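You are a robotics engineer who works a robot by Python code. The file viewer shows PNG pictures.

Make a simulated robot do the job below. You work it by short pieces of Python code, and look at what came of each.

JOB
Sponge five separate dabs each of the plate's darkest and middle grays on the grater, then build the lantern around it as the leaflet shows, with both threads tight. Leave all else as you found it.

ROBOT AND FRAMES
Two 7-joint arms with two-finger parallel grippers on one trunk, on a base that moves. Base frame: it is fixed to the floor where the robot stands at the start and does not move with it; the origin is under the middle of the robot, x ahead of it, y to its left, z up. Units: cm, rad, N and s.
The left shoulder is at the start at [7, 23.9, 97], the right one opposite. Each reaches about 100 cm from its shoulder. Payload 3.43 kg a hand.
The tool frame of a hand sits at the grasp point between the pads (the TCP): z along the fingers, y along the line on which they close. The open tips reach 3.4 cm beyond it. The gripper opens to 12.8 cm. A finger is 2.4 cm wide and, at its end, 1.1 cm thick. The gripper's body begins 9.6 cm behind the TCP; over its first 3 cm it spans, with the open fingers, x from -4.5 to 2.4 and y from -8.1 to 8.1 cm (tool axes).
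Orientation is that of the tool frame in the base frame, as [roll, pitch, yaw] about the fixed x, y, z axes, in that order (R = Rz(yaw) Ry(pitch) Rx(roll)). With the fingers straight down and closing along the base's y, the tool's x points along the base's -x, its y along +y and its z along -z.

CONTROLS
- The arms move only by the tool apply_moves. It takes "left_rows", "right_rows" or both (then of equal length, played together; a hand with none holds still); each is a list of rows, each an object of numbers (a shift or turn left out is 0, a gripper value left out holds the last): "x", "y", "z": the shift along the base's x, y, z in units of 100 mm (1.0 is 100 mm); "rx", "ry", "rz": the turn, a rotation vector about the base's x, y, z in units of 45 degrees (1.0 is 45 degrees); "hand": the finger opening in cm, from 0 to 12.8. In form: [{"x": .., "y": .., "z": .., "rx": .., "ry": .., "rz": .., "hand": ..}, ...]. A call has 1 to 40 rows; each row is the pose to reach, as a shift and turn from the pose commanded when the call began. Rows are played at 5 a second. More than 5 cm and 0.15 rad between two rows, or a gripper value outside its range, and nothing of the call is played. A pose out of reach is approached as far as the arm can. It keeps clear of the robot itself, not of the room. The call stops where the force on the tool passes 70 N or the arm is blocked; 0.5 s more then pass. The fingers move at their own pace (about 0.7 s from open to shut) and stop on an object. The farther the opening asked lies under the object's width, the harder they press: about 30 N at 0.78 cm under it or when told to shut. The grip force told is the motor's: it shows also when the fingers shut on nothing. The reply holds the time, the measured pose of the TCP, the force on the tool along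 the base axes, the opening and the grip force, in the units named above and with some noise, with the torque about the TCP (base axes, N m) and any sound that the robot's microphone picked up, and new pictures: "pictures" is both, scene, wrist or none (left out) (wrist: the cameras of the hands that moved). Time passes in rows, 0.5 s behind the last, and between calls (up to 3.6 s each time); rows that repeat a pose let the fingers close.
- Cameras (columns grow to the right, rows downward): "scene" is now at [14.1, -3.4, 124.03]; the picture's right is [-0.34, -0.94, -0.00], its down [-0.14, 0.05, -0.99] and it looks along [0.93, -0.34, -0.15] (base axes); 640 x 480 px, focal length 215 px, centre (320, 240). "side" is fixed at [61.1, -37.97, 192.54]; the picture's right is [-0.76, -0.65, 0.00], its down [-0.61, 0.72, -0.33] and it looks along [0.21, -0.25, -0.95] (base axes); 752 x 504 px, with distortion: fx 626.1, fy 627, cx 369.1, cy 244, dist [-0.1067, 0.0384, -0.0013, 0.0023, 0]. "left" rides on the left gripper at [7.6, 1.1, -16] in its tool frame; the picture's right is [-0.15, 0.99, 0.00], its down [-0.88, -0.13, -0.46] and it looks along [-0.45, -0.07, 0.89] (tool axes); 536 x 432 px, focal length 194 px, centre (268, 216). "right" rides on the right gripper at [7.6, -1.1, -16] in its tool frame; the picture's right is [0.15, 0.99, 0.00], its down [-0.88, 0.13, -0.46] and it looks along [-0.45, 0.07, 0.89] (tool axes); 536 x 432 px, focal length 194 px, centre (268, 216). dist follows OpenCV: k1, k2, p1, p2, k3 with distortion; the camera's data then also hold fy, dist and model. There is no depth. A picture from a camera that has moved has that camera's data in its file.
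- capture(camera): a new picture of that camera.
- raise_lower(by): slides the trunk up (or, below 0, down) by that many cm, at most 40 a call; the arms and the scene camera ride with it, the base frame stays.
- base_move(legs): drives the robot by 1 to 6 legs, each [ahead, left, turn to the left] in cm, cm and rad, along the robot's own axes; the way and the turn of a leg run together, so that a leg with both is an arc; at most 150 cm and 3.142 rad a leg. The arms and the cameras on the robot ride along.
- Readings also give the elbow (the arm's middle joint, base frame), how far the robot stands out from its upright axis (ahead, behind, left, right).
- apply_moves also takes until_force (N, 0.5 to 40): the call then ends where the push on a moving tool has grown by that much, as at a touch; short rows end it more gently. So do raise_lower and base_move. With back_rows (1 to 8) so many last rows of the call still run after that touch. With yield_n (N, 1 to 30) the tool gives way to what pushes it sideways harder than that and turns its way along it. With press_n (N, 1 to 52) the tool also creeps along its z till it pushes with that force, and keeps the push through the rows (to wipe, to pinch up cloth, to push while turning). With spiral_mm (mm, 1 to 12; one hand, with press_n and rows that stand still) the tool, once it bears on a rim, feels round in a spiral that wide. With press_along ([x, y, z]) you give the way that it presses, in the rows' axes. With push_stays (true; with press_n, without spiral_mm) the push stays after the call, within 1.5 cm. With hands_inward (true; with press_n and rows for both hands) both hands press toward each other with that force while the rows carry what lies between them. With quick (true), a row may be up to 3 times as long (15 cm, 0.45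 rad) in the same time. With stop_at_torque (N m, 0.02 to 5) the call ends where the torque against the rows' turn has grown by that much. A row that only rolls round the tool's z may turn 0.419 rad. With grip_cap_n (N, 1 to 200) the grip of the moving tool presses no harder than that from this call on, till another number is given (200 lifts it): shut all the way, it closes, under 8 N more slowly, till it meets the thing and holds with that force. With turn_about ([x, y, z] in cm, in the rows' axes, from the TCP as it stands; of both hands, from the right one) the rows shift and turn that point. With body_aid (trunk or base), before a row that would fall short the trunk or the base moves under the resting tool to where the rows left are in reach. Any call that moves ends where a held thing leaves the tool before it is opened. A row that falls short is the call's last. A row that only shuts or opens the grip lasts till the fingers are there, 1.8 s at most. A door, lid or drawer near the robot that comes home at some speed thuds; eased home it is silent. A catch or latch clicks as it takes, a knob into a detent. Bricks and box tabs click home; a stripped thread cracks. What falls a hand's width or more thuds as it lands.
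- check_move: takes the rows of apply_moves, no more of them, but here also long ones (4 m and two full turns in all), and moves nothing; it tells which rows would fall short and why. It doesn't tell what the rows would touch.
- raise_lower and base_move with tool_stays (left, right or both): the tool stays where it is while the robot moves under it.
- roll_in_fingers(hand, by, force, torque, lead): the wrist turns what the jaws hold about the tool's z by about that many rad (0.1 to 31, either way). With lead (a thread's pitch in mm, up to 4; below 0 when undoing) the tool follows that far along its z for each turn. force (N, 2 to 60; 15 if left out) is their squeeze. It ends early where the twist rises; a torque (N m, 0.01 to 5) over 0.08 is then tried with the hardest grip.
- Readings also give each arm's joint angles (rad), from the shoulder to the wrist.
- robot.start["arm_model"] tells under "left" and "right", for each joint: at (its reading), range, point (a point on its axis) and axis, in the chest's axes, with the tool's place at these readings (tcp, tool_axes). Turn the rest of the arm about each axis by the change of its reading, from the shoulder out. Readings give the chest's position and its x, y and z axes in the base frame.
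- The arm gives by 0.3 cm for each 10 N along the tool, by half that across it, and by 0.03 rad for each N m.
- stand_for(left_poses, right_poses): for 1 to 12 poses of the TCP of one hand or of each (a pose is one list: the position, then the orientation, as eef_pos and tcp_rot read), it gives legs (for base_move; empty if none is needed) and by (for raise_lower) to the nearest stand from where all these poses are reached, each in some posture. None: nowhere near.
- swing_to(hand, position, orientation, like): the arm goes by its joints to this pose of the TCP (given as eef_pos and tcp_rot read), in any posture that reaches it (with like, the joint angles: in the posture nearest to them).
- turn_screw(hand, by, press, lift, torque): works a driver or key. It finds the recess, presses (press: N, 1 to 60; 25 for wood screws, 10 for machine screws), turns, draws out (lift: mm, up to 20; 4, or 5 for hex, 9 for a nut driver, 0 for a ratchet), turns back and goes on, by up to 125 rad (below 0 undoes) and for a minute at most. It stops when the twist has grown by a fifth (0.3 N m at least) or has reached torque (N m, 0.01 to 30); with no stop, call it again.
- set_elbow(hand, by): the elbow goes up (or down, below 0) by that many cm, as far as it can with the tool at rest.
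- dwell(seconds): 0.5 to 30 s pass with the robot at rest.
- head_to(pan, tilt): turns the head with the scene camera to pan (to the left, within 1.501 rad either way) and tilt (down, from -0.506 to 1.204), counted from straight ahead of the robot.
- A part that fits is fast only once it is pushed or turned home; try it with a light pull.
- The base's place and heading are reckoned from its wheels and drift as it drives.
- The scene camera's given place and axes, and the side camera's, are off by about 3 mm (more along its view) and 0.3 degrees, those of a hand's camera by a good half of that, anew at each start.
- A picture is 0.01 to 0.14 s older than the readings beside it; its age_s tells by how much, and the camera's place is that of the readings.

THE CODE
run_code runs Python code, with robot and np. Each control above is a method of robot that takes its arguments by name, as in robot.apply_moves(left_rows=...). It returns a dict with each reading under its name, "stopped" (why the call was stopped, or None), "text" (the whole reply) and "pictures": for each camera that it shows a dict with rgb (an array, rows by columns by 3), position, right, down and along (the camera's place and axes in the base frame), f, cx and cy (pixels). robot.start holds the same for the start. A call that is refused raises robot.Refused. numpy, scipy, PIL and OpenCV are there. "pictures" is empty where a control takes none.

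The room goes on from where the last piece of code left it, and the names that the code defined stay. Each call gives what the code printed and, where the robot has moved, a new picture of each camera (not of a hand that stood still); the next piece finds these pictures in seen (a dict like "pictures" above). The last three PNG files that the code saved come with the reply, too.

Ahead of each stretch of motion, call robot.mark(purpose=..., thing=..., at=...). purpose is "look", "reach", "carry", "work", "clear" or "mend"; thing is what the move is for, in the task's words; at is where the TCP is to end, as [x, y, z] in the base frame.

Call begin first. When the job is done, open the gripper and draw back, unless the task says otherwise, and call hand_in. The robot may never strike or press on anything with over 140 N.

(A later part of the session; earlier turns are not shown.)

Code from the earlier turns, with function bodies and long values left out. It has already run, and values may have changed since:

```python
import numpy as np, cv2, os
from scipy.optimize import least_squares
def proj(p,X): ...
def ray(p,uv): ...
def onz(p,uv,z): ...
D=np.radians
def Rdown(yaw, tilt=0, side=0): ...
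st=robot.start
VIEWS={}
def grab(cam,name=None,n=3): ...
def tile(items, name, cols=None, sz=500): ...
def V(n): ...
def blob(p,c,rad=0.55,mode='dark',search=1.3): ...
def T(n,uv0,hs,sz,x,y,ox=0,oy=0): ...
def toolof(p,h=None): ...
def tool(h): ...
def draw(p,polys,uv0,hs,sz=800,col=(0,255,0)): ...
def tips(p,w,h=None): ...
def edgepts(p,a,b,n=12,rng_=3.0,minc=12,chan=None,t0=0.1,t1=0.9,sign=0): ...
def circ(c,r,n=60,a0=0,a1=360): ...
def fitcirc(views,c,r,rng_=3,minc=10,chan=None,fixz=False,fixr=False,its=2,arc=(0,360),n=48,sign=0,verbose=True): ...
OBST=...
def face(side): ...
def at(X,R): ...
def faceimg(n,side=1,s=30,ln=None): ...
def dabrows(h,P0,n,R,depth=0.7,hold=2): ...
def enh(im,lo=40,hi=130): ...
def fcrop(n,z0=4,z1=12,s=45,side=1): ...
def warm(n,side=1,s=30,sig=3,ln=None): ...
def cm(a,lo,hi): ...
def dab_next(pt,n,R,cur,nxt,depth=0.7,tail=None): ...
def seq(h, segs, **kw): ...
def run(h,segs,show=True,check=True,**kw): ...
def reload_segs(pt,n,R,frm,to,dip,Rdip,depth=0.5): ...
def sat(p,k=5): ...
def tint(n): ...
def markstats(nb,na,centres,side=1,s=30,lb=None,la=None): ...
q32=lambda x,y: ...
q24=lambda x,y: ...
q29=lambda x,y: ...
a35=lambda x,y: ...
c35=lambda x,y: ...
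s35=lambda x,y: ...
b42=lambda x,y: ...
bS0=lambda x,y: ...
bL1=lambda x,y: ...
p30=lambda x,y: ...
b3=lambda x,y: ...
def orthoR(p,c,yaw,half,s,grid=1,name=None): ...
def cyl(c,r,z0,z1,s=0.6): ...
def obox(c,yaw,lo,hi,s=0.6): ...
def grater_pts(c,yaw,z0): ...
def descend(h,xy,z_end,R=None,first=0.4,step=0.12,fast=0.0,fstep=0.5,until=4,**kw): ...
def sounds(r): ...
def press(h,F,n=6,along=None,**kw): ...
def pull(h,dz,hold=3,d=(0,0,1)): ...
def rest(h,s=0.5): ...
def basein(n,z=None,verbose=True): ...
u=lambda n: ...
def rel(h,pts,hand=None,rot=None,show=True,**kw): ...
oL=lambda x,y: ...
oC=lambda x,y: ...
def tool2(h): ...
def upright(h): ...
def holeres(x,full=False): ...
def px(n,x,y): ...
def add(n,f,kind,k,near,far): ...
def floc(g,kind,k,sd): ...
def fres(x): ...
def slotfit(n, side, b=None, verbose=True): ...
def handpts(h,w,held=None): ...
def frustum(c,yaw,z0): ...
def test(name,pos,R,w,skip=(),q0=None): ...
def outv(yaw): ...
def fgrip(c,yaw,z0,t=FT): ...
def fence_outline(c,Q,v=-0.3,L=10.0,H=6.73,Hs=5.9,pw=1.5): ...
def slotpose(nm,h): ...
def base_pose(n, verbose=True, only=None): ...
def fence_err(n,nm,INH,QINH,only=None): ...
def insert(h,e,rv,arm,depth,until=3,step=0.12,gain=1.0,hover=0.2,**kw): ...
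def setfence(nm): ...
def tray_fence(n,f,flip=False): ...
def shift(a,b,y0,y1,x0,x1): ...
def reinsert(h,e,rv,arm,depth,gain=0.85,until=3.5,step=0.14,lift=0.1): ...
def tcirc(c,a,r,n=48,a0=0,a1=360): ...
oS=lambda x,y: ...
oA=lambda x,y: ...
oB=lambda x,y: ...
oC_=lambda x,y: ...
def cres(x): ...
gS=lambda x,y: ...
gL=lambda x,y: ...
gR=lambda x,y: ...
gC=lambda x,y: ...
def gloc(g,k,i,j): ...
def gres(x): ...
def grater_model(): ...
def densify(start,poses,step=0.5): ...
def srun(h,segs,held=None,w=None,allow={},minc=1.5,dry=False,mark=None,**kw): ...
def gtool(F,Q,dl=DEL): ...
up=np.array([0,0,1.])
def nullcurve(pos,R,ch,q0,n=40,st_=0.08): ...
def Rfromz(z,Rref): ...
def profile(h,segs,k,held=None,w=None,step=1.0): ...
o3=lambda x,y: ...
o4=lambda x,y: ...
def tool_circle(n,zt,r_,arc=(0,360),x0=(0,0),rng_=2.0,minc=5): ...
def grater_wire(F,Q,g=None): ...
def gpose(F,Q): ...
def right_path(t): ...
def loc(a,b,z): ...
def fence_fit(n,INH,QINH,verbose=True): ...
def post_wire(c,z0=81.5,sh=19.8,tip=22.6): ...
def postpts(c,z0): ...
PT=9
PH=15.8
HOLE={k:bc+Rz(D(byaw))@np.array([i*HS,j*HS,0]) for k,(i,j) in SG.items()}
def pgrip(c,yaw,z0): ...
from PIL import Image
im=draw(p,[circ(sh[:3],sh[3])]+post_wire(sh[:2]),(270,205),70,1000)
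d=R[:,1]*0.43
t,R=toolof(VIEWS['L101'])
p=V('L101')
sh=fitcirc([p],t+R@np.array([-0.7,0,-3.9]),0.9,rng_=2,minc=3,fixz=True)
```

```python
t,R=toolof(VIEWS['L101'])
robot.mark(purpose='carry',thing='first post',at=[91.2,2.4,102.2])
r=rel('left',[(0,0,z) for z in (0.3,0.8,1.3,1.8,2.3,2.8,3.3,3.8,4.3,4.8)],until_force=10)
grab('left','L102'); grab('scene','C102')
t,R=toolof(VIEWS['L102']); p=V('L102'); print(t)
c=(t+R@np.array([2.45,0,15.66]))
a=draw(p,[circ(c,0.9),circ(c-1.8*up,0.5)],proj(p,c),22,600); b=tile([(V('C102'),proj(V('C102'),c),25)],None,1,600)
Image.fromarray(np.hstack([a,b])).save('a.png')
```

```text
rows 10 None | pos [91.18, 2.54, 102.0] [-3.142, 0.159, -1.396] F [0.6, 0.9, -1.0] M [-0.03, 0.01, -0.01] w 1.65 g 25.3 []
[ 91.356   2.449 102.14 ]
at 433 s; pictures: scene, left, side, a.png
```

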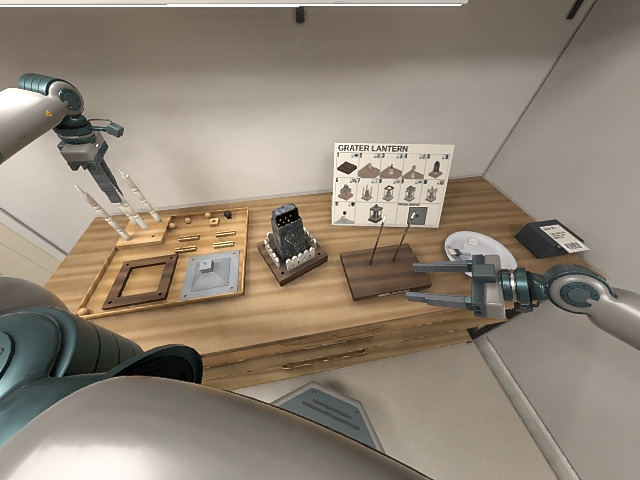

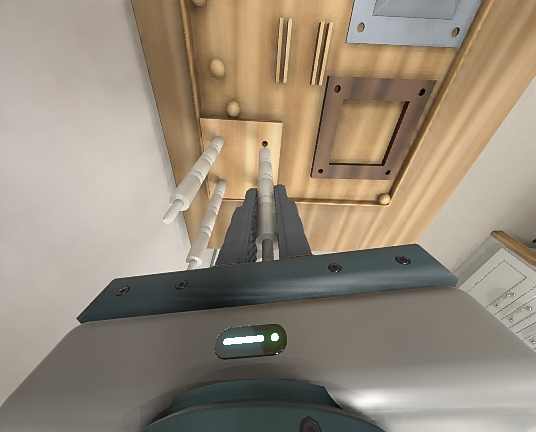

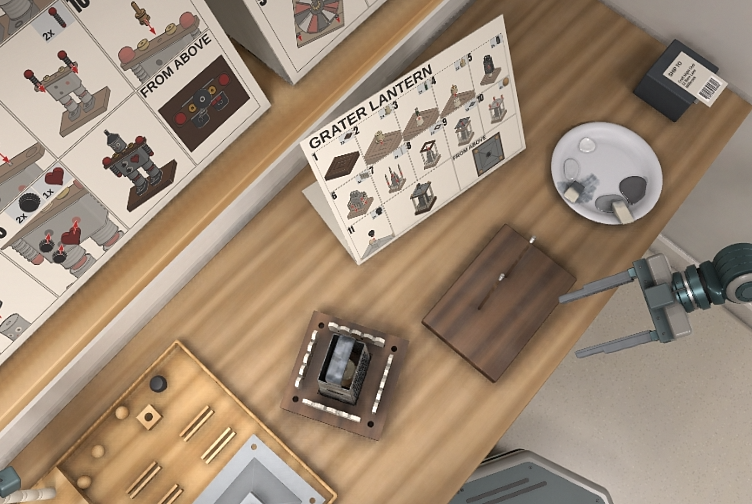

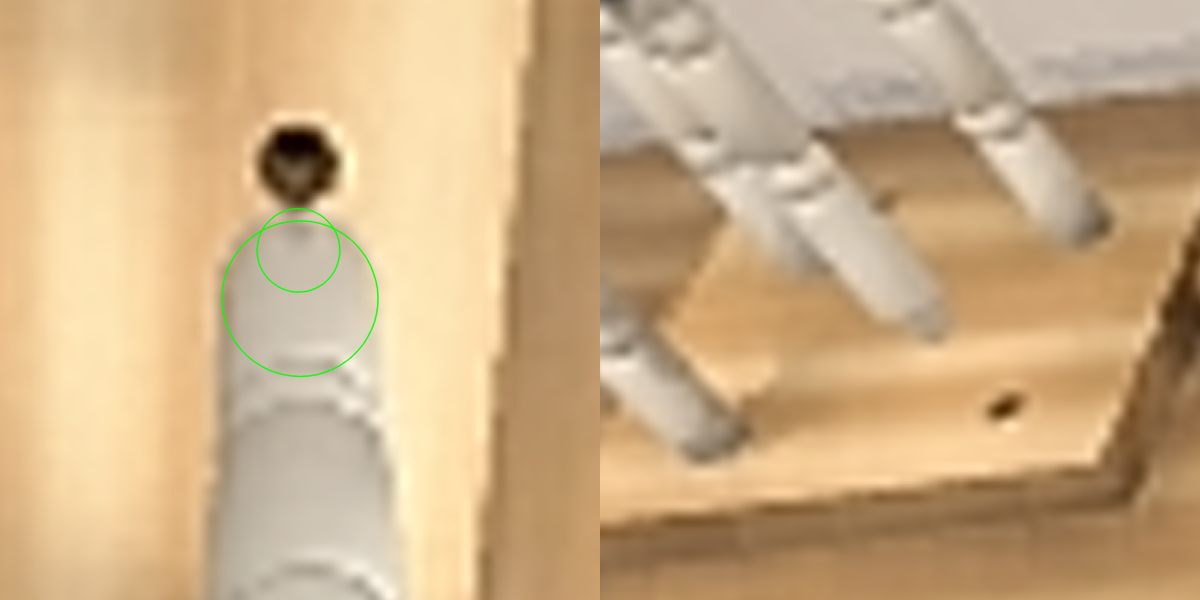

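```python
def holeref(n,c):
    p=V(n); t,R=toolof(VIEWS[n]); b=blob(p,np.array(c),0.5,'dark',0.8); X=onz(p,b[0],c[2]); print(n,'hole',X,'r',round(b[2],2),'uv',b[0],'in tool',R.T@(X-t)); return X,R.T@(X-t)
X,hr=holeref('L102',(91.3,2.5,81.5))
t,R=toolof(VIEWS['L102']); print('foot',t+R@np.array([2.45,0,15.66]), 'tool',t)
RP=R.copy()
# tenon length from the scene picture
s=V('C102'); 
for (x,y) in [(930,335),(922,312),(1005,406)]:
    o,d=ray(*T('C102',proj(s,t+R@np.array([2.45,0,15.66])),25,600,x,y,600,0)); k=((X[:2]-o[:2])@d[:2])/(d[:2]@d[:2]); print(o+k*d)
OBST.pop('postNR',None)
def heldpost(R): # post points in the tool frame for a hand whose tilt is PT
    Rr=Rdown(0,PT); return np.vstack([cyl((0,0),0.9,-PH,-PH+19.85,0.5),cyl((0,0),0.45,-PH+19.8,-PH+22.8,0.5),cyl((0,0),0.5,-PH-1.8,-PH,0.4)])@Rr
HP=heldpost(None)
print({k:np.round(v,2) for k,v in HOLE.items()})
Rp=Rdown(100,PT); hb=HOLE['bR']; zt=103.2
def P(x,y,z): return np.array([x,y,z],float)
def Lz(a,b,z): q=loc(a,b,0).copy(); q[2]=z; return q
segs=[([(P(89,-8,103.2),Rp,None,6),(Lz(14,3,104),Rp,None,6),(Lz(12.5,-11.5,104.5),Rp,None,6),(Lz(-4,-12,105.5),Rp,None,4),(P(hb[0],hb[1],105),Rp,None,1),(P(hb[0],hb[1],zt),Rp)],3.6,3),1]
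srun('left',segs,HP,1.7,dry=True,allow={'block':1,'base':1})
for k in ('grater','leaflet','shelf','f_right','f_near'): profile('left',segs,k,HP,1.7,step=3)
```

```text
L102 hole [91.347  2.345 81.5  ] r 0.51 uv [264.354 143.375] in tool [ 3.355  0.045 20.366]
foot [91.361  2.502 86.29 ] tool [ 91.356   2.449 102.14 ]
[91.272  2.443 84.88 ]
[91.412  2.26  85.67 ]
[91.432  2.233 81.553]
{'bF': array([ 82.96, -50.28,  82.52]), 'bL': array([ 77.82, -37.66,  82.52]), 'bN': array([ 65.2 , -42.8 ,  82.52]), 'bR': array([ 70.34, -55.42,  82.52])}
25 rows; clearance {'shelf': (2.5, (80, -57, 105)), 'block': (3.1, (91, 2, 102)), 'base': (3.2, (70, -55, 103)), 'grater': (3.7, (70, -55, 104)), 'f_right': (0.9, (70, -55, 103)), 'f_near': (0.9, (70, -55, 103))}
NOT RUN: {'f_right': (0.9, 170), 'f_near': (0.9, 170)} every row is in reach 26.4
grater [37.6, 35.6, 34.2, 32.8, 31.4, 30.0, 28.7, 27.5, 26.3, 25.2, 24.1, 23.2, 21.8, 20.4, 19.1, 17.8, 16.7, 15.6, 14.7, 13.5, 12.4, 11.4, 10.8, 10.3, 10.0, 9.6, 9.5, 9.4, 9.3, 9.4, 9.0, 8.8, 7.8, 7.0, 6.3, 6.0, 6.0, 6.1, 6.1, 6.1, 5.1, 4.3, 3.7, 3.7, 3.7]
leaflet [56.9, 54.9, 53.3, 51.8, 50.2, 48.6, 47.0, 45.4, 43.8, 42.2, 40.6, 39.1, 37.5, 36.0, 34.4, 32.9, 31.4, 30.0, 28.6, 27.2, 25.8, 24.5, 23.2, 21.9, 20.6, 19.3, 18.1, 17.0, 16.1, 14.4, 12.9, 11.4, 10.7, 10.2, 10.3, 10.6, 11.2, 11.9, 13.0, 14.2, 15.7, 17.2, 18.5, 18.1, 18.1]
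shelf [5.3, 5.1, 4.9, 4.8, 4.6, 4.5, 4.4, 4.3, 4.3, 4.2, 4.2, 4.1, 4.1, 4.0, 4.0, 3.9, 3.9, 3.9, 3.8, 3.8, 3.7, 3.7, 3.6, 3.6, 3.5, 3.5, 3.4, 3.3, 3.3, 3.2, 3.1, 3.0, 2.9, 2.7, 2.7, 2.7, 2.5, 3.3, 4.4, 5.5, 6.7, 8.1, 9.8, 10.5, 10.5]
f_right [48.7, 46.9, 45.7, 44.4, 43.2, 42.0, 40.8, 39.3, 37.5, 35.8, 34.0, 32.3, 30.5, 28.8, 27.0, 25.3, 23.6, 21.8, 20.1, 18.4, 16.7, 15.0, 13.4, 11.8, 10.4, 9.2, 8.3, 7.5, 7.0, 6.7, 6.0, 5.6, 4.8, 4.3, 4.1, 4.2, 4.2, 4.3, 4.0, 3.6, 2.3, 1.2, 1.3, 0.9, 0.9]
f_near [49.1, 47.5, 46.3, 45.2, 43.9, 42.3, 40.7, 39.1, 37.6, 36.1, 34.6, 33.1, 31.7, 30.3, 28.9, 27.6, 26.3, 25.1, 23.9, 22.8, 21.9, 21.1, 20.5, 20.0, 19.6, 19.2, 19.0, 18.8, 18.5, 18.4, 17.5, 16.8, 15.4, 14.1, 12.6, 11.2, 9.8, 8.7, 7.4, 6.3, 4.7, 3.2, 1.4, 0.9, 0.9]
at 433 s; pictures: scene, side
```

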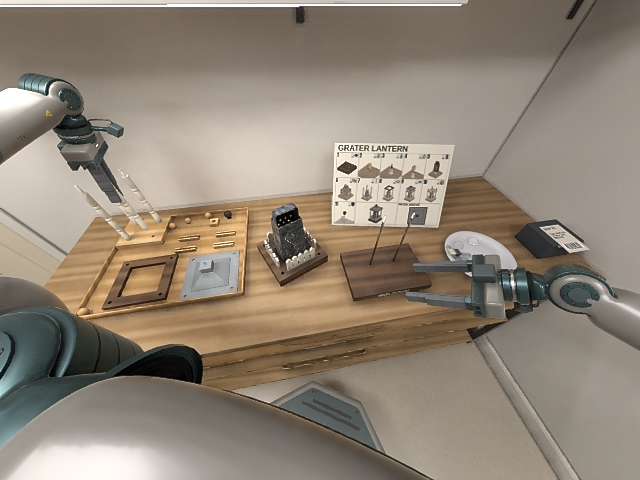

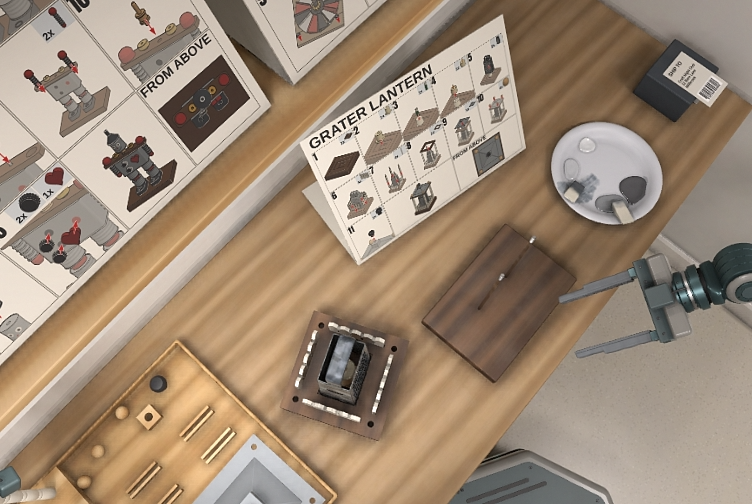

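```python
segs=[([(P(89,-8,102.8),Rp,None,6),(Lz(14,3,103),Rp,None,6),(Lz(12.5,-12.3,103.2),Rp,None,6),(Lz(-1,-13,104.2),Rp,None,4),(Lz(-7.8,-10.5,106.2),Rp,None,2.5),(P(hb[0],hb[1],106),Rp,None,1)],3.6,3),([(P(hb[0],hb[1],zt),Rp)],1.2,1),1]
for k in ('shelf','f_right','f_near'): profile('left',segs,k,HP,1.7,step=3)
r=srun('left',segs,HP,1.7,allow={'f_right':0.8,'f_near':0.8},minc=2.5,mark=('carry','first post'))
if r:
    grab('left','L103'); grab('side','S103'); grab('scene','C103')
    t,R=toolof(VIEWS['L103']); p=V('L103'); print(t); bp=base_pose('L103'); X,h1=holeref('L103',hb); print(R.T@(RP@hr), hr)
    c=t+R@np.array([2.45,0,15.66])
    a=draw(p,[circ(c,0.9),circ(c-1.4*up,0.5),circ(X,0.51)],proj(p,c),22,600); b=tile([(V('C103'),proj(V('C103'),c),25)],None,1,600)
    Image.fromarray(np.hstack([a,b])).save('a.png')
```

```text
shelf [5.4, 5.2, 5.1, 5.0, 4.9, 4.9, 4.8, 4.8, 4.8, 4.7, 4.7, 4.7, 4.7, 4.7, 4.7, 4.7, 4.7, 4.7, 4.6, 4.6, 4.6, 4.6, 4.6, 4.6, 4.5, 4.6, 4.5, 4.5, 4.4, 4.4, 4.3, 4.2, 4.1, 4.0, 3.8, 3.7, 3.6, 4.0, 4.9, 5.8, 6.9, 8.2, 9.0, 9.2, 9.5, 10.0, 10.5, 10.5]
f_right [48.6, 46.8, 45.4, 44.1, 42.8, 41.6, 40.3, 38.9, 37.2, 35.4, 33.6, 31.8, 30.0, 28.3, 26.5, 24.7, 22.9, 21.2, 19.4, 17.6, 15.9, 14.2, 12.6, 11.1, 9.8, 8.6, 7.8, 7.3, 6.8, 6.7, 6.1, 5.9, 5.1, 4.8, 4.8, 4.9, 4.8, 4.8, 4.5, 4.3, 3.5, 3.4, 2.0, 1.6, 1.3, 1.3, 0.9, 0.9]
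f_near [49.0, 47.4, 46.1, 45.0, 43.8, 42.1, 40.5, 38.9, 37.3, 35.8, 34.2, 32.8, 31.3, 29.9, 28.5, 27.2, 25.9, 24.6, 23.5, 22.4, 21.5, 20.8, 20.3, 19.7, 19.4, 19.1, 18.9, 18.8, 18.5, 18.4, 17.5, 16.8, 15.4, 14.1, 12.6, 11.3, 10.0, 8.8, 7.6, 6.6, 5.7, 4.8, 2.7, 1.6, 1.3, 1.3, 0.9, 0.9]
28 rows; clearance {'shelf': (3.6, (80, -58, 104)), 'block': (3.1, (91, 2, 102)), 'base': (3.2, (70, -55, 103)), 'grater': (3.7, (70, -55, 105)), 'f_right': (0.9, (70, -55, 103)), 'f_near': (0.9, (70, -55, 103))}
None [70.13, -55.27, 103.04] [-3.142, 0.155, -1.396] F [-0.3, 0.7, -0.1] w 1.65 q [1.724, 0.635, -1.59, 1.895, -1.368, 1.738, 0.433] elb [75.64, -25.37, 125.12] []
[ 70.108 -55.451 103.06 ]
L103 base [ 73.933 -46.541  82.533  22.463] ['bF', 'bR'] res px 0.04
L103 hole [ 70.241 -55.439  82.52 ] r 0.45 uv [263.298 144.683] in tool [ 3.175 -0.171 20.292]
[ 3.279 -0.012 20.378] [ 3.355  0.045 20.366]
at 439 s; pictures: scene, left, side, a.png
```

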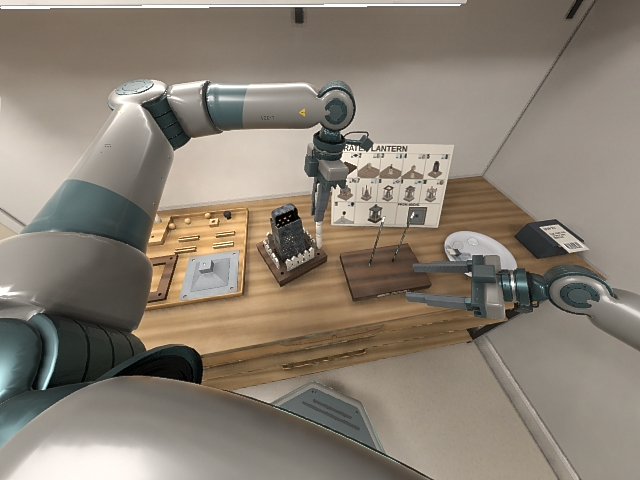

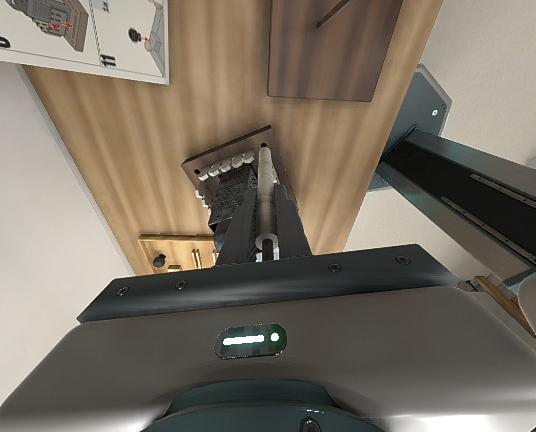

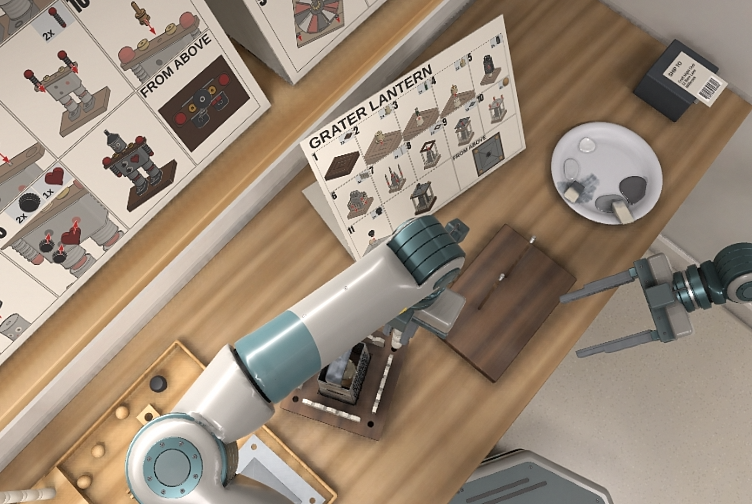

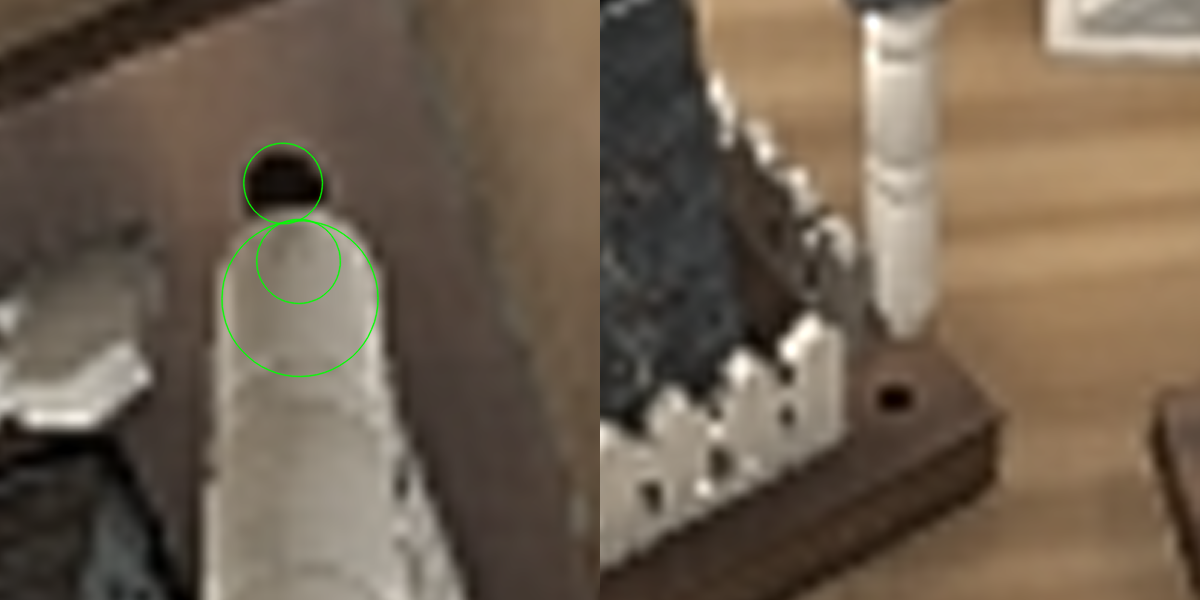

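```python
def footfit(n,x0=(2.5,0.0),zt=15.66,minc=4,show=False):
    # foot circle of the held post (normal = post axis), far arc and both flanks; returns the tool-frame centre
    p=V(n); t,R=toolof(VIEWS[n]); ax=np.array([np.sin(D(PT)),0,np.cos(D(PT))]); e1=np.array([ax[2],0,-ax[0]]); e2=np.array([0,1.,0]); c0=np.array([x0[0],x0[1],zt]); x=np.zeros(2)
    for it in range(2):
        a=np.radians(np.linspace(-100,100,31)); C=(c0+x[0]*e1+x[1]*e2+0.9*(np.outer(np.cos(a),e1)+np.outer(np.sin(a),e2)))@R.T+t
        uv=np.vstack([edgepts(p,C[i],C[i+1],1,1.5,minc,None,0.5,0.5) for i in range(30)]); W=[]
        for u in uv:
            o,d=ray(p,u); o=R.T@(o-t); d=R.T@d; q=o+d*((c0-o)@ax)/(d@ax)-c0; W.append([q@e1,q@e2])
        W=np.array(W); s=least_squares(lambda y:np.r_[(np.hypot(*(W-y[:2]).T)-y[2])/0.03,(y[2]-0.9)/0.01],np.r_[x,0.9],loss='cauchy'); x=s.x[:2]
    c=c0+x[0]*e1+x[1]*e2; print(n,'foot in tool',c,'r',round(s.x[2],3),len(W)); return c
def holefit(n,c,yaw,half=110,r=0.515,minc=3):
    x=fitcirc([V(n)],np.array(c),r,rng_=1.5,minc=minc,fixz=True,fixr=True,arc=(yaw+180-half,yaw+180+half),n=24,verbose=False,its=3); return x[:3]
for n,c in (('L102',(91.35,2.35,81.5)),('L103',(70.24,-55.4,82.52))):
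    t,R=toolof(VIEWS[n]); f=footfit(n); X=holefit(n,c,100); print(' hole',X,'foot',t+R@f,'e',X-(t+R@f), 'axis',R@np.array([np.sin(D(PT)),0,np.cos(D(PT))]))
p=V('L103'); c=t+R@f
Image.fromarray(draw(p,[circ(c,0.9),circ(c-1.4*up,0.5),circ(X,0.515)],proj(p,c),14,800)).save('a.png')
```

```text
L102 foot in tool [ 2.57  -0.025 15.649] r 0.903 29
 hole [91.335  2.379 81.5  ] foot [91.406  2.387 86.282] e [-0.071 -0.008 -4.782] axis [ 0.001  0.001 -1.   ]
L103 foot in tool [ 2.565 -0.013 15.65 ] r 0.924 30
 hole [ 70.228 -55.312  82.52 ] foot [ 70.113 -55.576  87.202] e [ 0.115  0.264 -4.682] axis [-0.001 -0.003 -1.   ]
at 439 s; pictures: a.png
```

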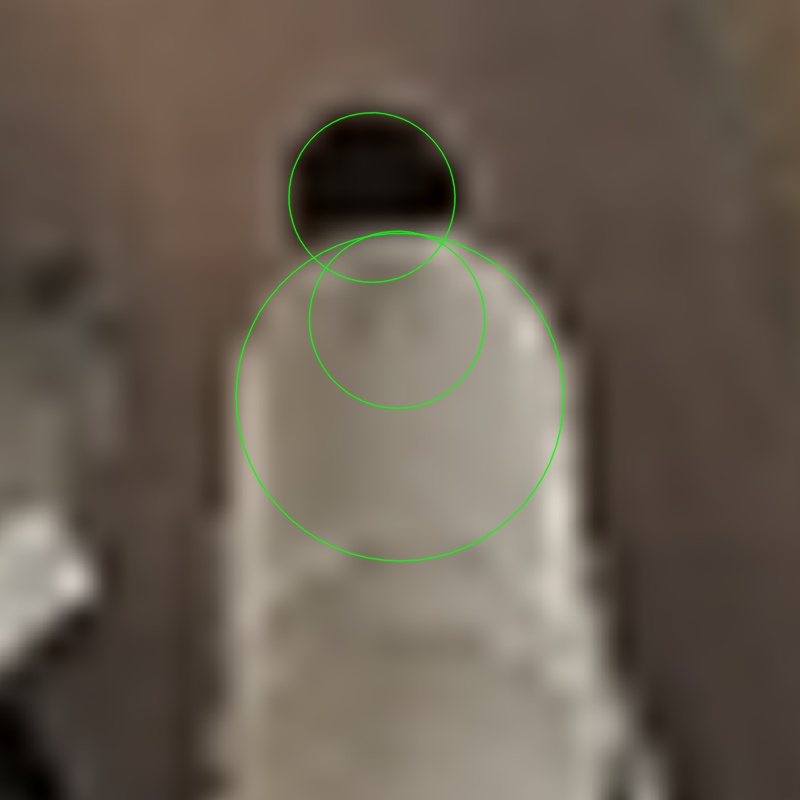

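```python
robot.mark(purpose='work',thing='first post into the corner hole',at=[70.3,-55.2,98.4])
z_before=toolof(VIEWS['L103'])[0][2]
r=insert('left',np.array([0.13,0.22,-3.1]),np.zeros(3),np.zeros(3),1.9,until=4,step=0.18,gain=0.9,hover=0.25)
grab('left','L104'); grab('scene','C104'); t,R=toolof(VIEWS['L104']); print(t,'went down',z_before-t[2])
c=t+R@f; p=V('L104')
a=draw(p,[circ(c,0.9),circ(c-1.4*up,0.5)],proj(p,c),22,600); b=tile([(V('C104'),proj(V('C104'),c),25)],None,1,600)
Image.fromarray(np.hstack([a,b])).save('a.png')
```

```text
rows 13 None | pos [70.35, -55.26, 98.16] [3.141, 0.152, -1.396] F [0.5, -1.1, 0.7] M [-0.04, -0.03, 0.01] w 1.65 g 25.7 []
[ 70.28  -55.344  98.082] went down 4.977195993472506
at 443 s; pictures: scene, left, side, a.png
```

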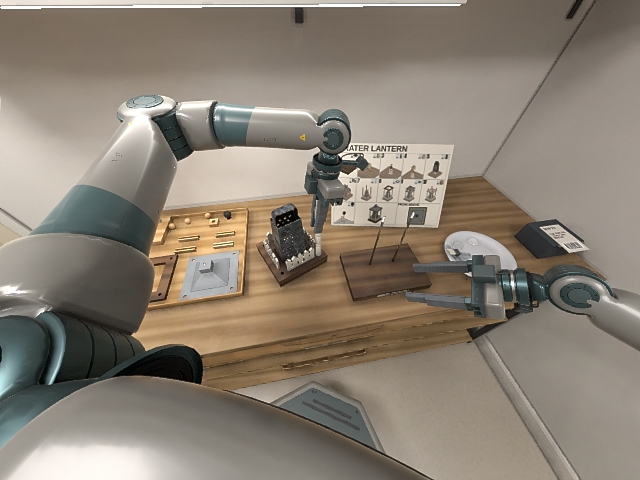

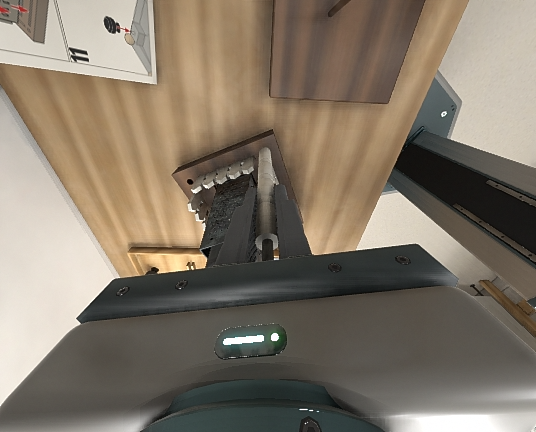

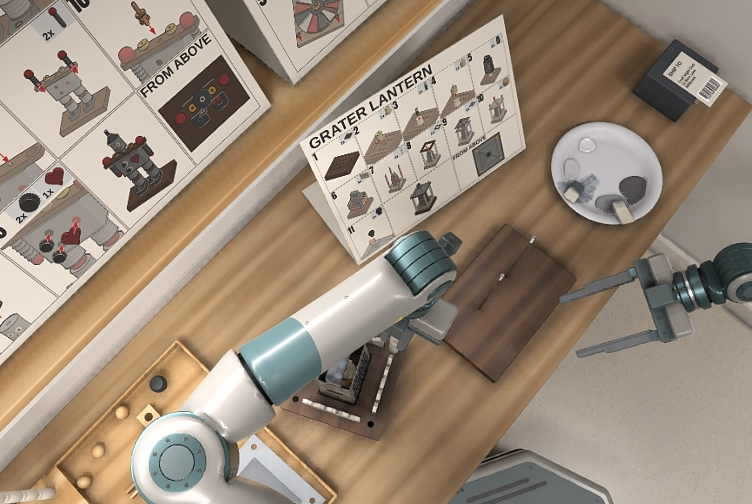

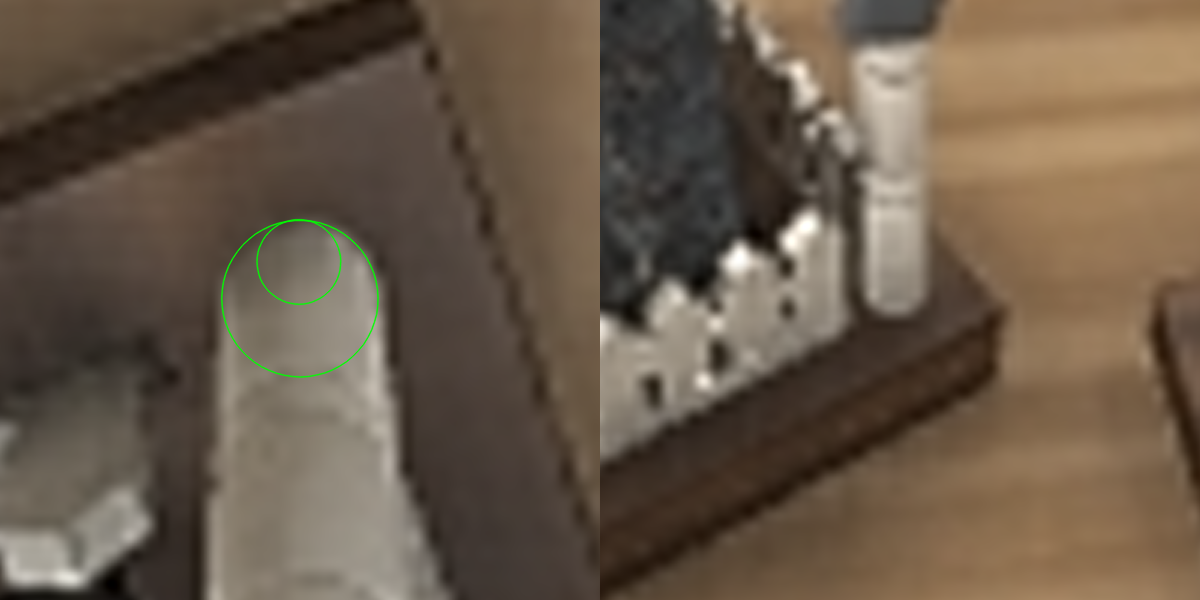

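```python
r=rel('left',[(0,0,-0.1*i) for i in range(1,11)],until_force=12)
grab('left','L105'); grab('scene','C105'); t,R=toolof(VIEWS['L105']); print(t)
c=t+R@f; p=V('L105')
a=draw(p,[circ(c,0.9),circ(c-1.4*up,0.5)],proj(p,c),22,600); b=tile([(V('C105'),proj(V('C105'),c),25)],None,1,600)
Image.fromarray(np.hstack([a,b])).save('a.png')
```

```text
rows 10 stopped in row 8 (left hand): the force  | pos [70.37, -55.25, 98.2] [3.138, 0.157, -1.397] F [-1.2, 0.1, 2.7] M [0.03, 0.13, 0.01] w 1.65 g 25.2 []
[ 70.487 -55.206  98.259]
at 445 s; pictures: scene, side, a.png
```

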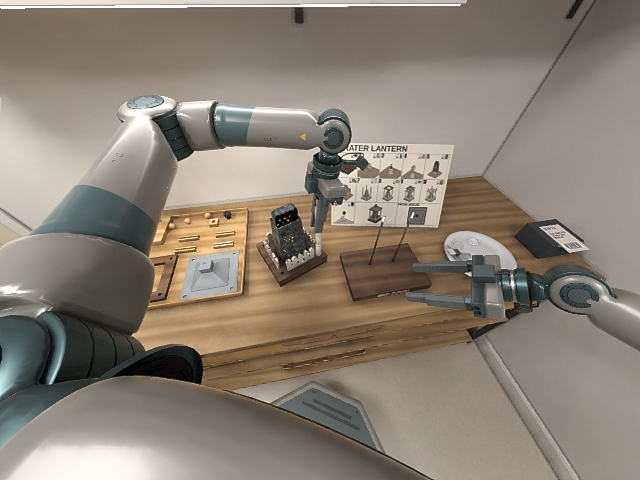

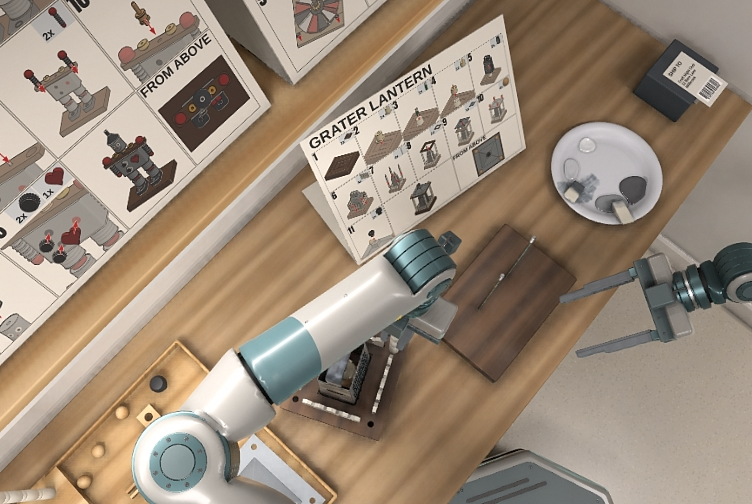

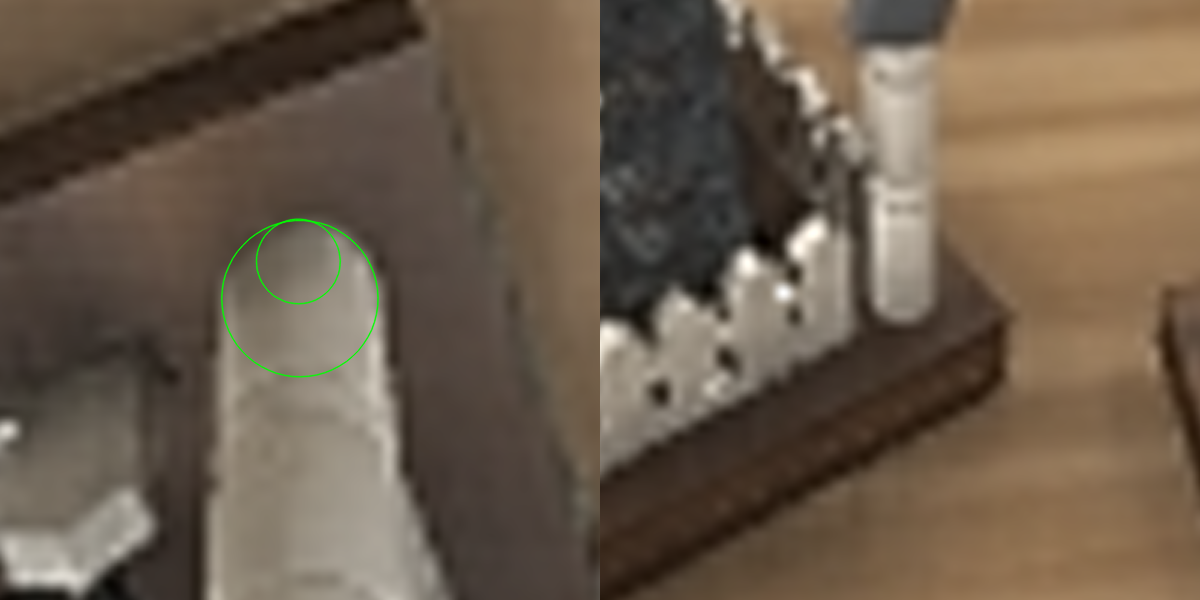

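```python
r=rel('left',[(0,0,z) for z in (0.12,0.24,0.36,0.45)],until_force=6)
print(r['text'][:900])
grab('left','L106'); t,R=toolof(VIEWS['L106']); print(t)
```

```text
rows 4 None | pos [70.33, -55.14, 98.56] [3.141, 0.153, -1.396] F [-0.5, 0.3, -0.1] M [0.02, -0.01, -0.02] w 1.65 g 25.1 []
clock: 446.0
left_eef_pos: [70.33, -55.14, 98.56]
left_tcp_rot: [3.141, 0.153, -1.396]
left_wrist_force: [-0.5, 0.3, -0.1]
left_moment: [0.02, -0.01, -0.02]
left_width: 1.65
left_grip_force: 25.1
left_joint angles: [1.67, 0.644, -1.634, 1.911, -1.436, 1.679, 0.431]
left_elbow: [75.84, -25.01, 122.94]
right_eef_pos: [47.88, -77.14, 94.24]
right_tcp_rot: [-3.139, 0.986, -2.232]
right_wrist_force: [-0.8, 0.0, 0.4]
right_moment: [0.02, 0.0, 0.02]
right_width: 8.07
right_grip_force: 0.1
right_joint angles: [1.012, 1.082, -1.264, 2.231, 1.742, -0.675, -0.602]
right_elbow: [5.15, -107.44, 108.21]
left joints allow a turn about the tool's z of: [3.316, -2.618]
trunk travel left (down, up): [-67.6, 26.4]
robot x, y, heading: [14.28, -41.74, -0.559]
stands out: [62.5, 29.9, 53.9, 68.0]
chest position: [14.7, -42.31, 119.61]
chest axes: [[0.8468, -0.5318, -0.0038], [0.5318, 0.8468, 0.0005], [0.0029
[ 70.329 -55.283  98.687]
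at 446 s; pictures: scene, left, side
```

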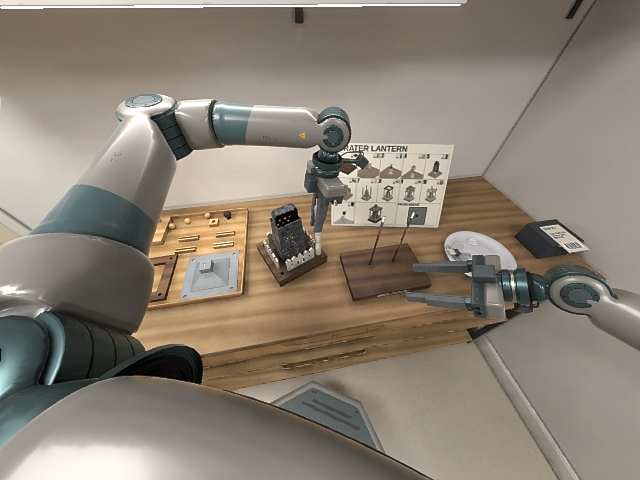

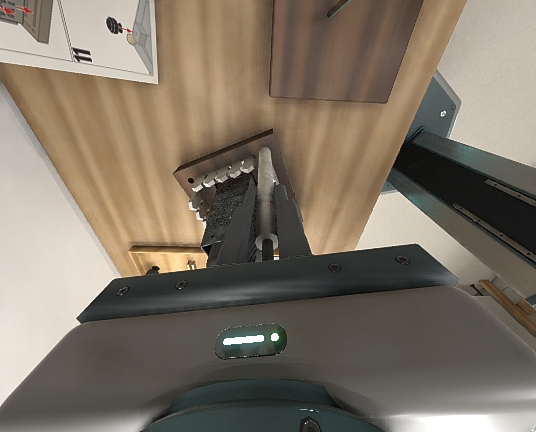

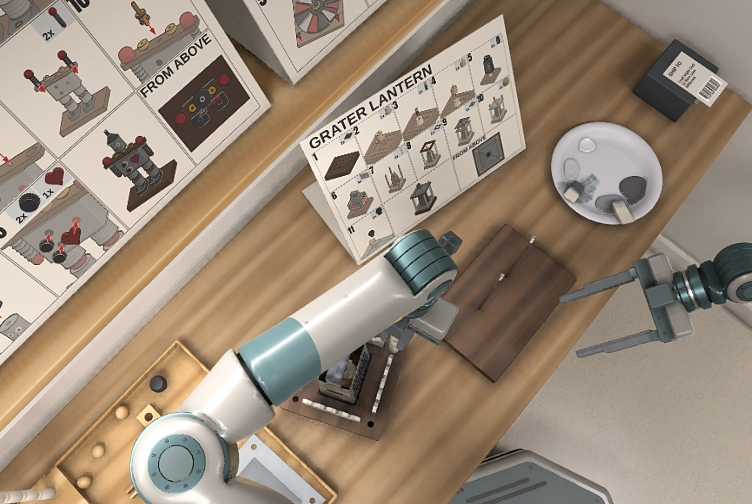

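```python
r=rel('left',[(0,0,-z) for z in (0.2,0.4,0.55,0.7,0.85,1.0,1.15,1.3,1.45,1.6,1.75)],until_force=26)
print(r['stopped'],tool('left')[0])
r=rel('left',[(0,0,z) for z in (0.12,0.24,0.36,0.45)],until_force=6)
grab('left','L107'); t,R=toolof(VIEWS['L107']); print(t); footfit('L107')
```

```text
rows 11 None | pos [70.23, -55.37, 98.06] [-3.138, 0.149, -1.394] F [1.1, 0.7, 23.8] M [0.03, -0.05, 0.03] w 1.65 g 25.4 []
None [ 70.214 -55.333  98.01 ]
rows 4 None | pos [70.27, -55.35, 98.05] [-3.139, 0.147, -1.397] F [0.6, 0.1, 14.5] M [-0.03, -0.1, 0.0] w 1.68 g 24.8 []
[ 70.273 -55.319  97.807]
L107 foot in tool [ 2.134  0.026 15.718] r 0.902 30
at 450 s; pictures: scene, left, side
```

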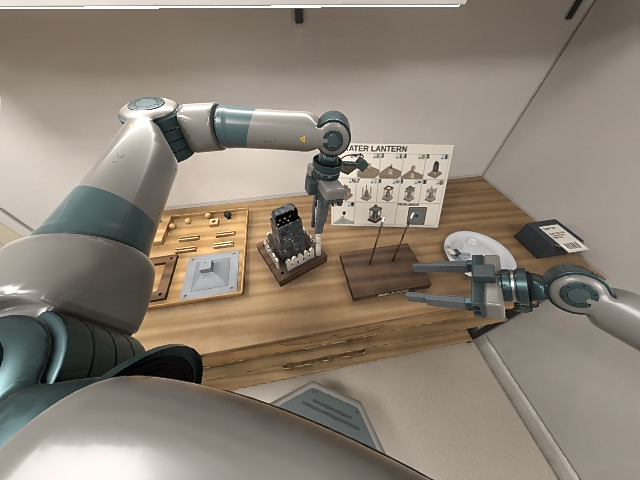

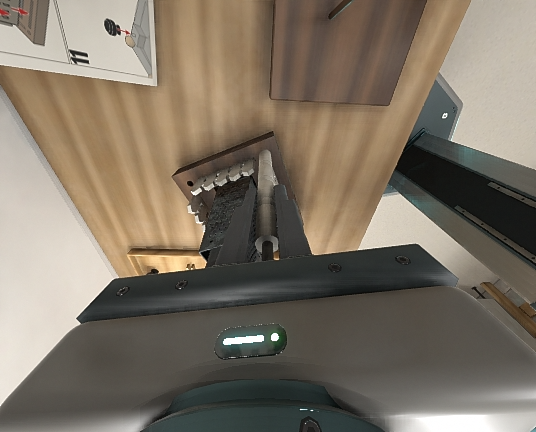

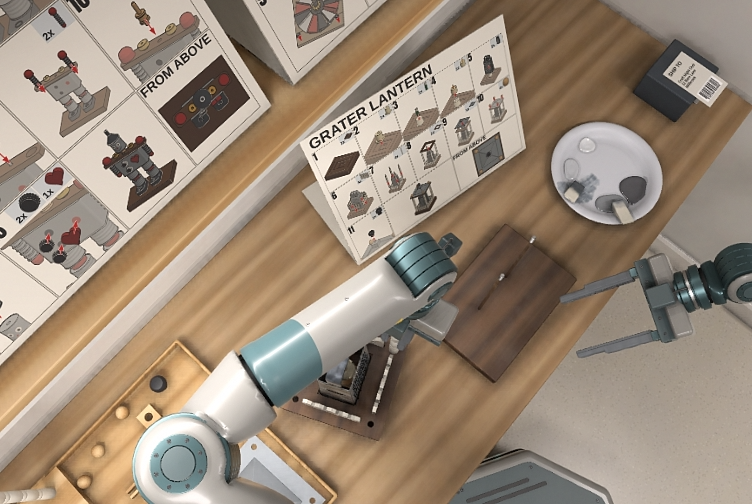

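```python
r=rel('left',[(0,0,z) for z in (0.25,0.5,0.7,0.85)],until_force=20)
grab('left','L108'); grab('scene','C108'); t,R=toolof(VIEWS['L108']); print(t); f2=footfit('L108',x0=(2.2,0)); base_pose('L108')
c=t+R@f2; p=V('L108')
a=draw(p,[circ(c,0.9),circ(c-1.4*up,0.5)],proj(p,c),22,600); b=tile([(V('C108'),proj(V('C108'),c),25)],None,1,600)
Image.fromarray(np.hstack([a,b])).save('a.png')
```

```text
rows 4 None | pos [70.28, -55.28, 98.2] [-3.141, 0.146, -1.397] F [0.6, -2.1, -1.3] M [-0.27, -0.09, -0.01] w 1.68 g 25.0 []
[ 70.209 -55.204  98.294]
L108 foot in tool [ 2.175  0.013 15.664] r 0.904 30
L108 base [ 73.973 -46.37   82.52   22.15 ] ['bF'] res px 0.0
at 451 s; pictures: scene, side, a.png
```

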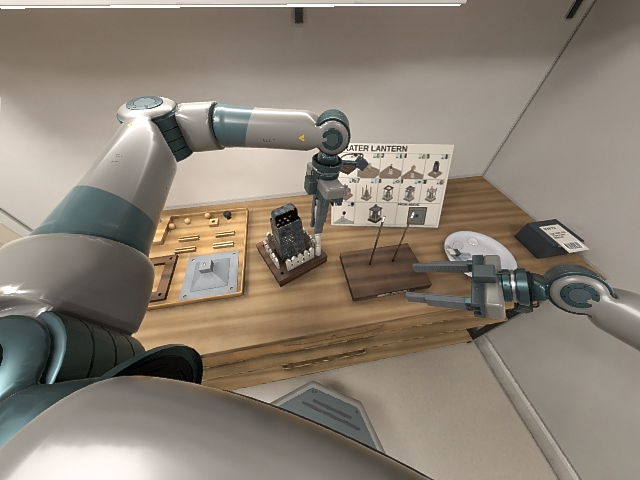

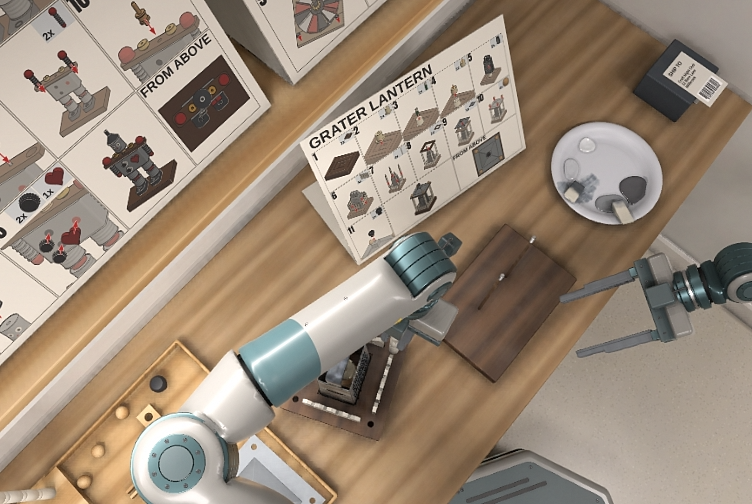

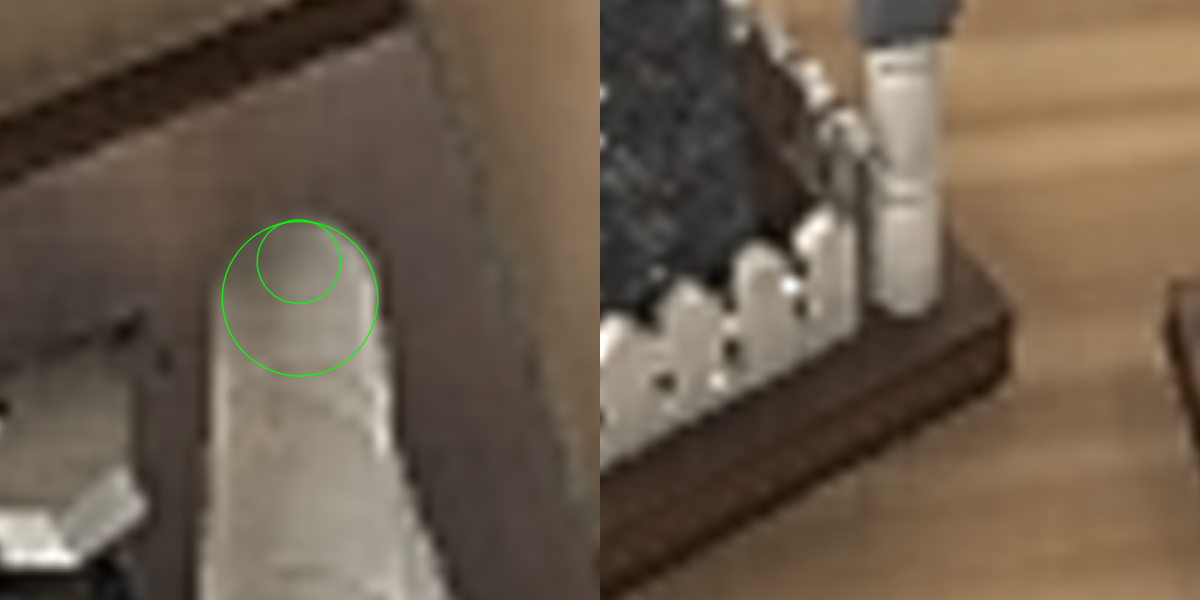

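```python
PC={'FR':(99.55,2.3),'NL':(91.7,10.5),'FL':(99.78,10.35)}
ims=[]
for n in ('L100','L102'):
    p=V(n); ims.append(draw(p,sum([post_wire((c[0]-0.25,c[1]-0.05)) for c in PC.values()],[]),(205,205),80,800))
Image.fromarray(np.hstack(ims)).save('a.png')
for n in ('L100','L101','L102'):
    p=V(n)
    print(n,'FR shoulder',fitcirc([p],(99.3,2.25,101.3),0.9,rng_=2.5,minc=2,fixz=True,fixr=True,verbose=False,its=3),'foot',fitcirc([p],(99.3,2.25,81.5),0.9,rng_=2,minc=2,fixz=True,fixr=True,arc=(130,300),verbose=False,its=3,chan=(-1,0,1)),
      'FL foot',fitcirc([p],(99.5,10.3,81.5),0.9,rng_=2,minc=2,fixz=True,fixr=True,arc=(150,320),verbose=False,its=3,chan=(-1,0,1)))
```

```text
L100 FR shoulder [ 99.459   2.39  101.3     0.9  ] foot [99.286  2.147 81.5    0.9  ] FL foot [99.529 10.169 81.5    0.9  ]
L101 FR shoulder [ 99.422   2.311 101.3     0.9  ] foot [99.261  2.157 81.5    0.9  ] FL foot [99.482 10.163 81.5    0.9  ]
L102 FR shoulder [ 99.458   2.254 101.3     0.9  ] foot [99.346  2.114 81.5    0.9  ] FL foot [99.608 10.125 81.5    0.9  ]
at 451 s; pictures: a.png
```

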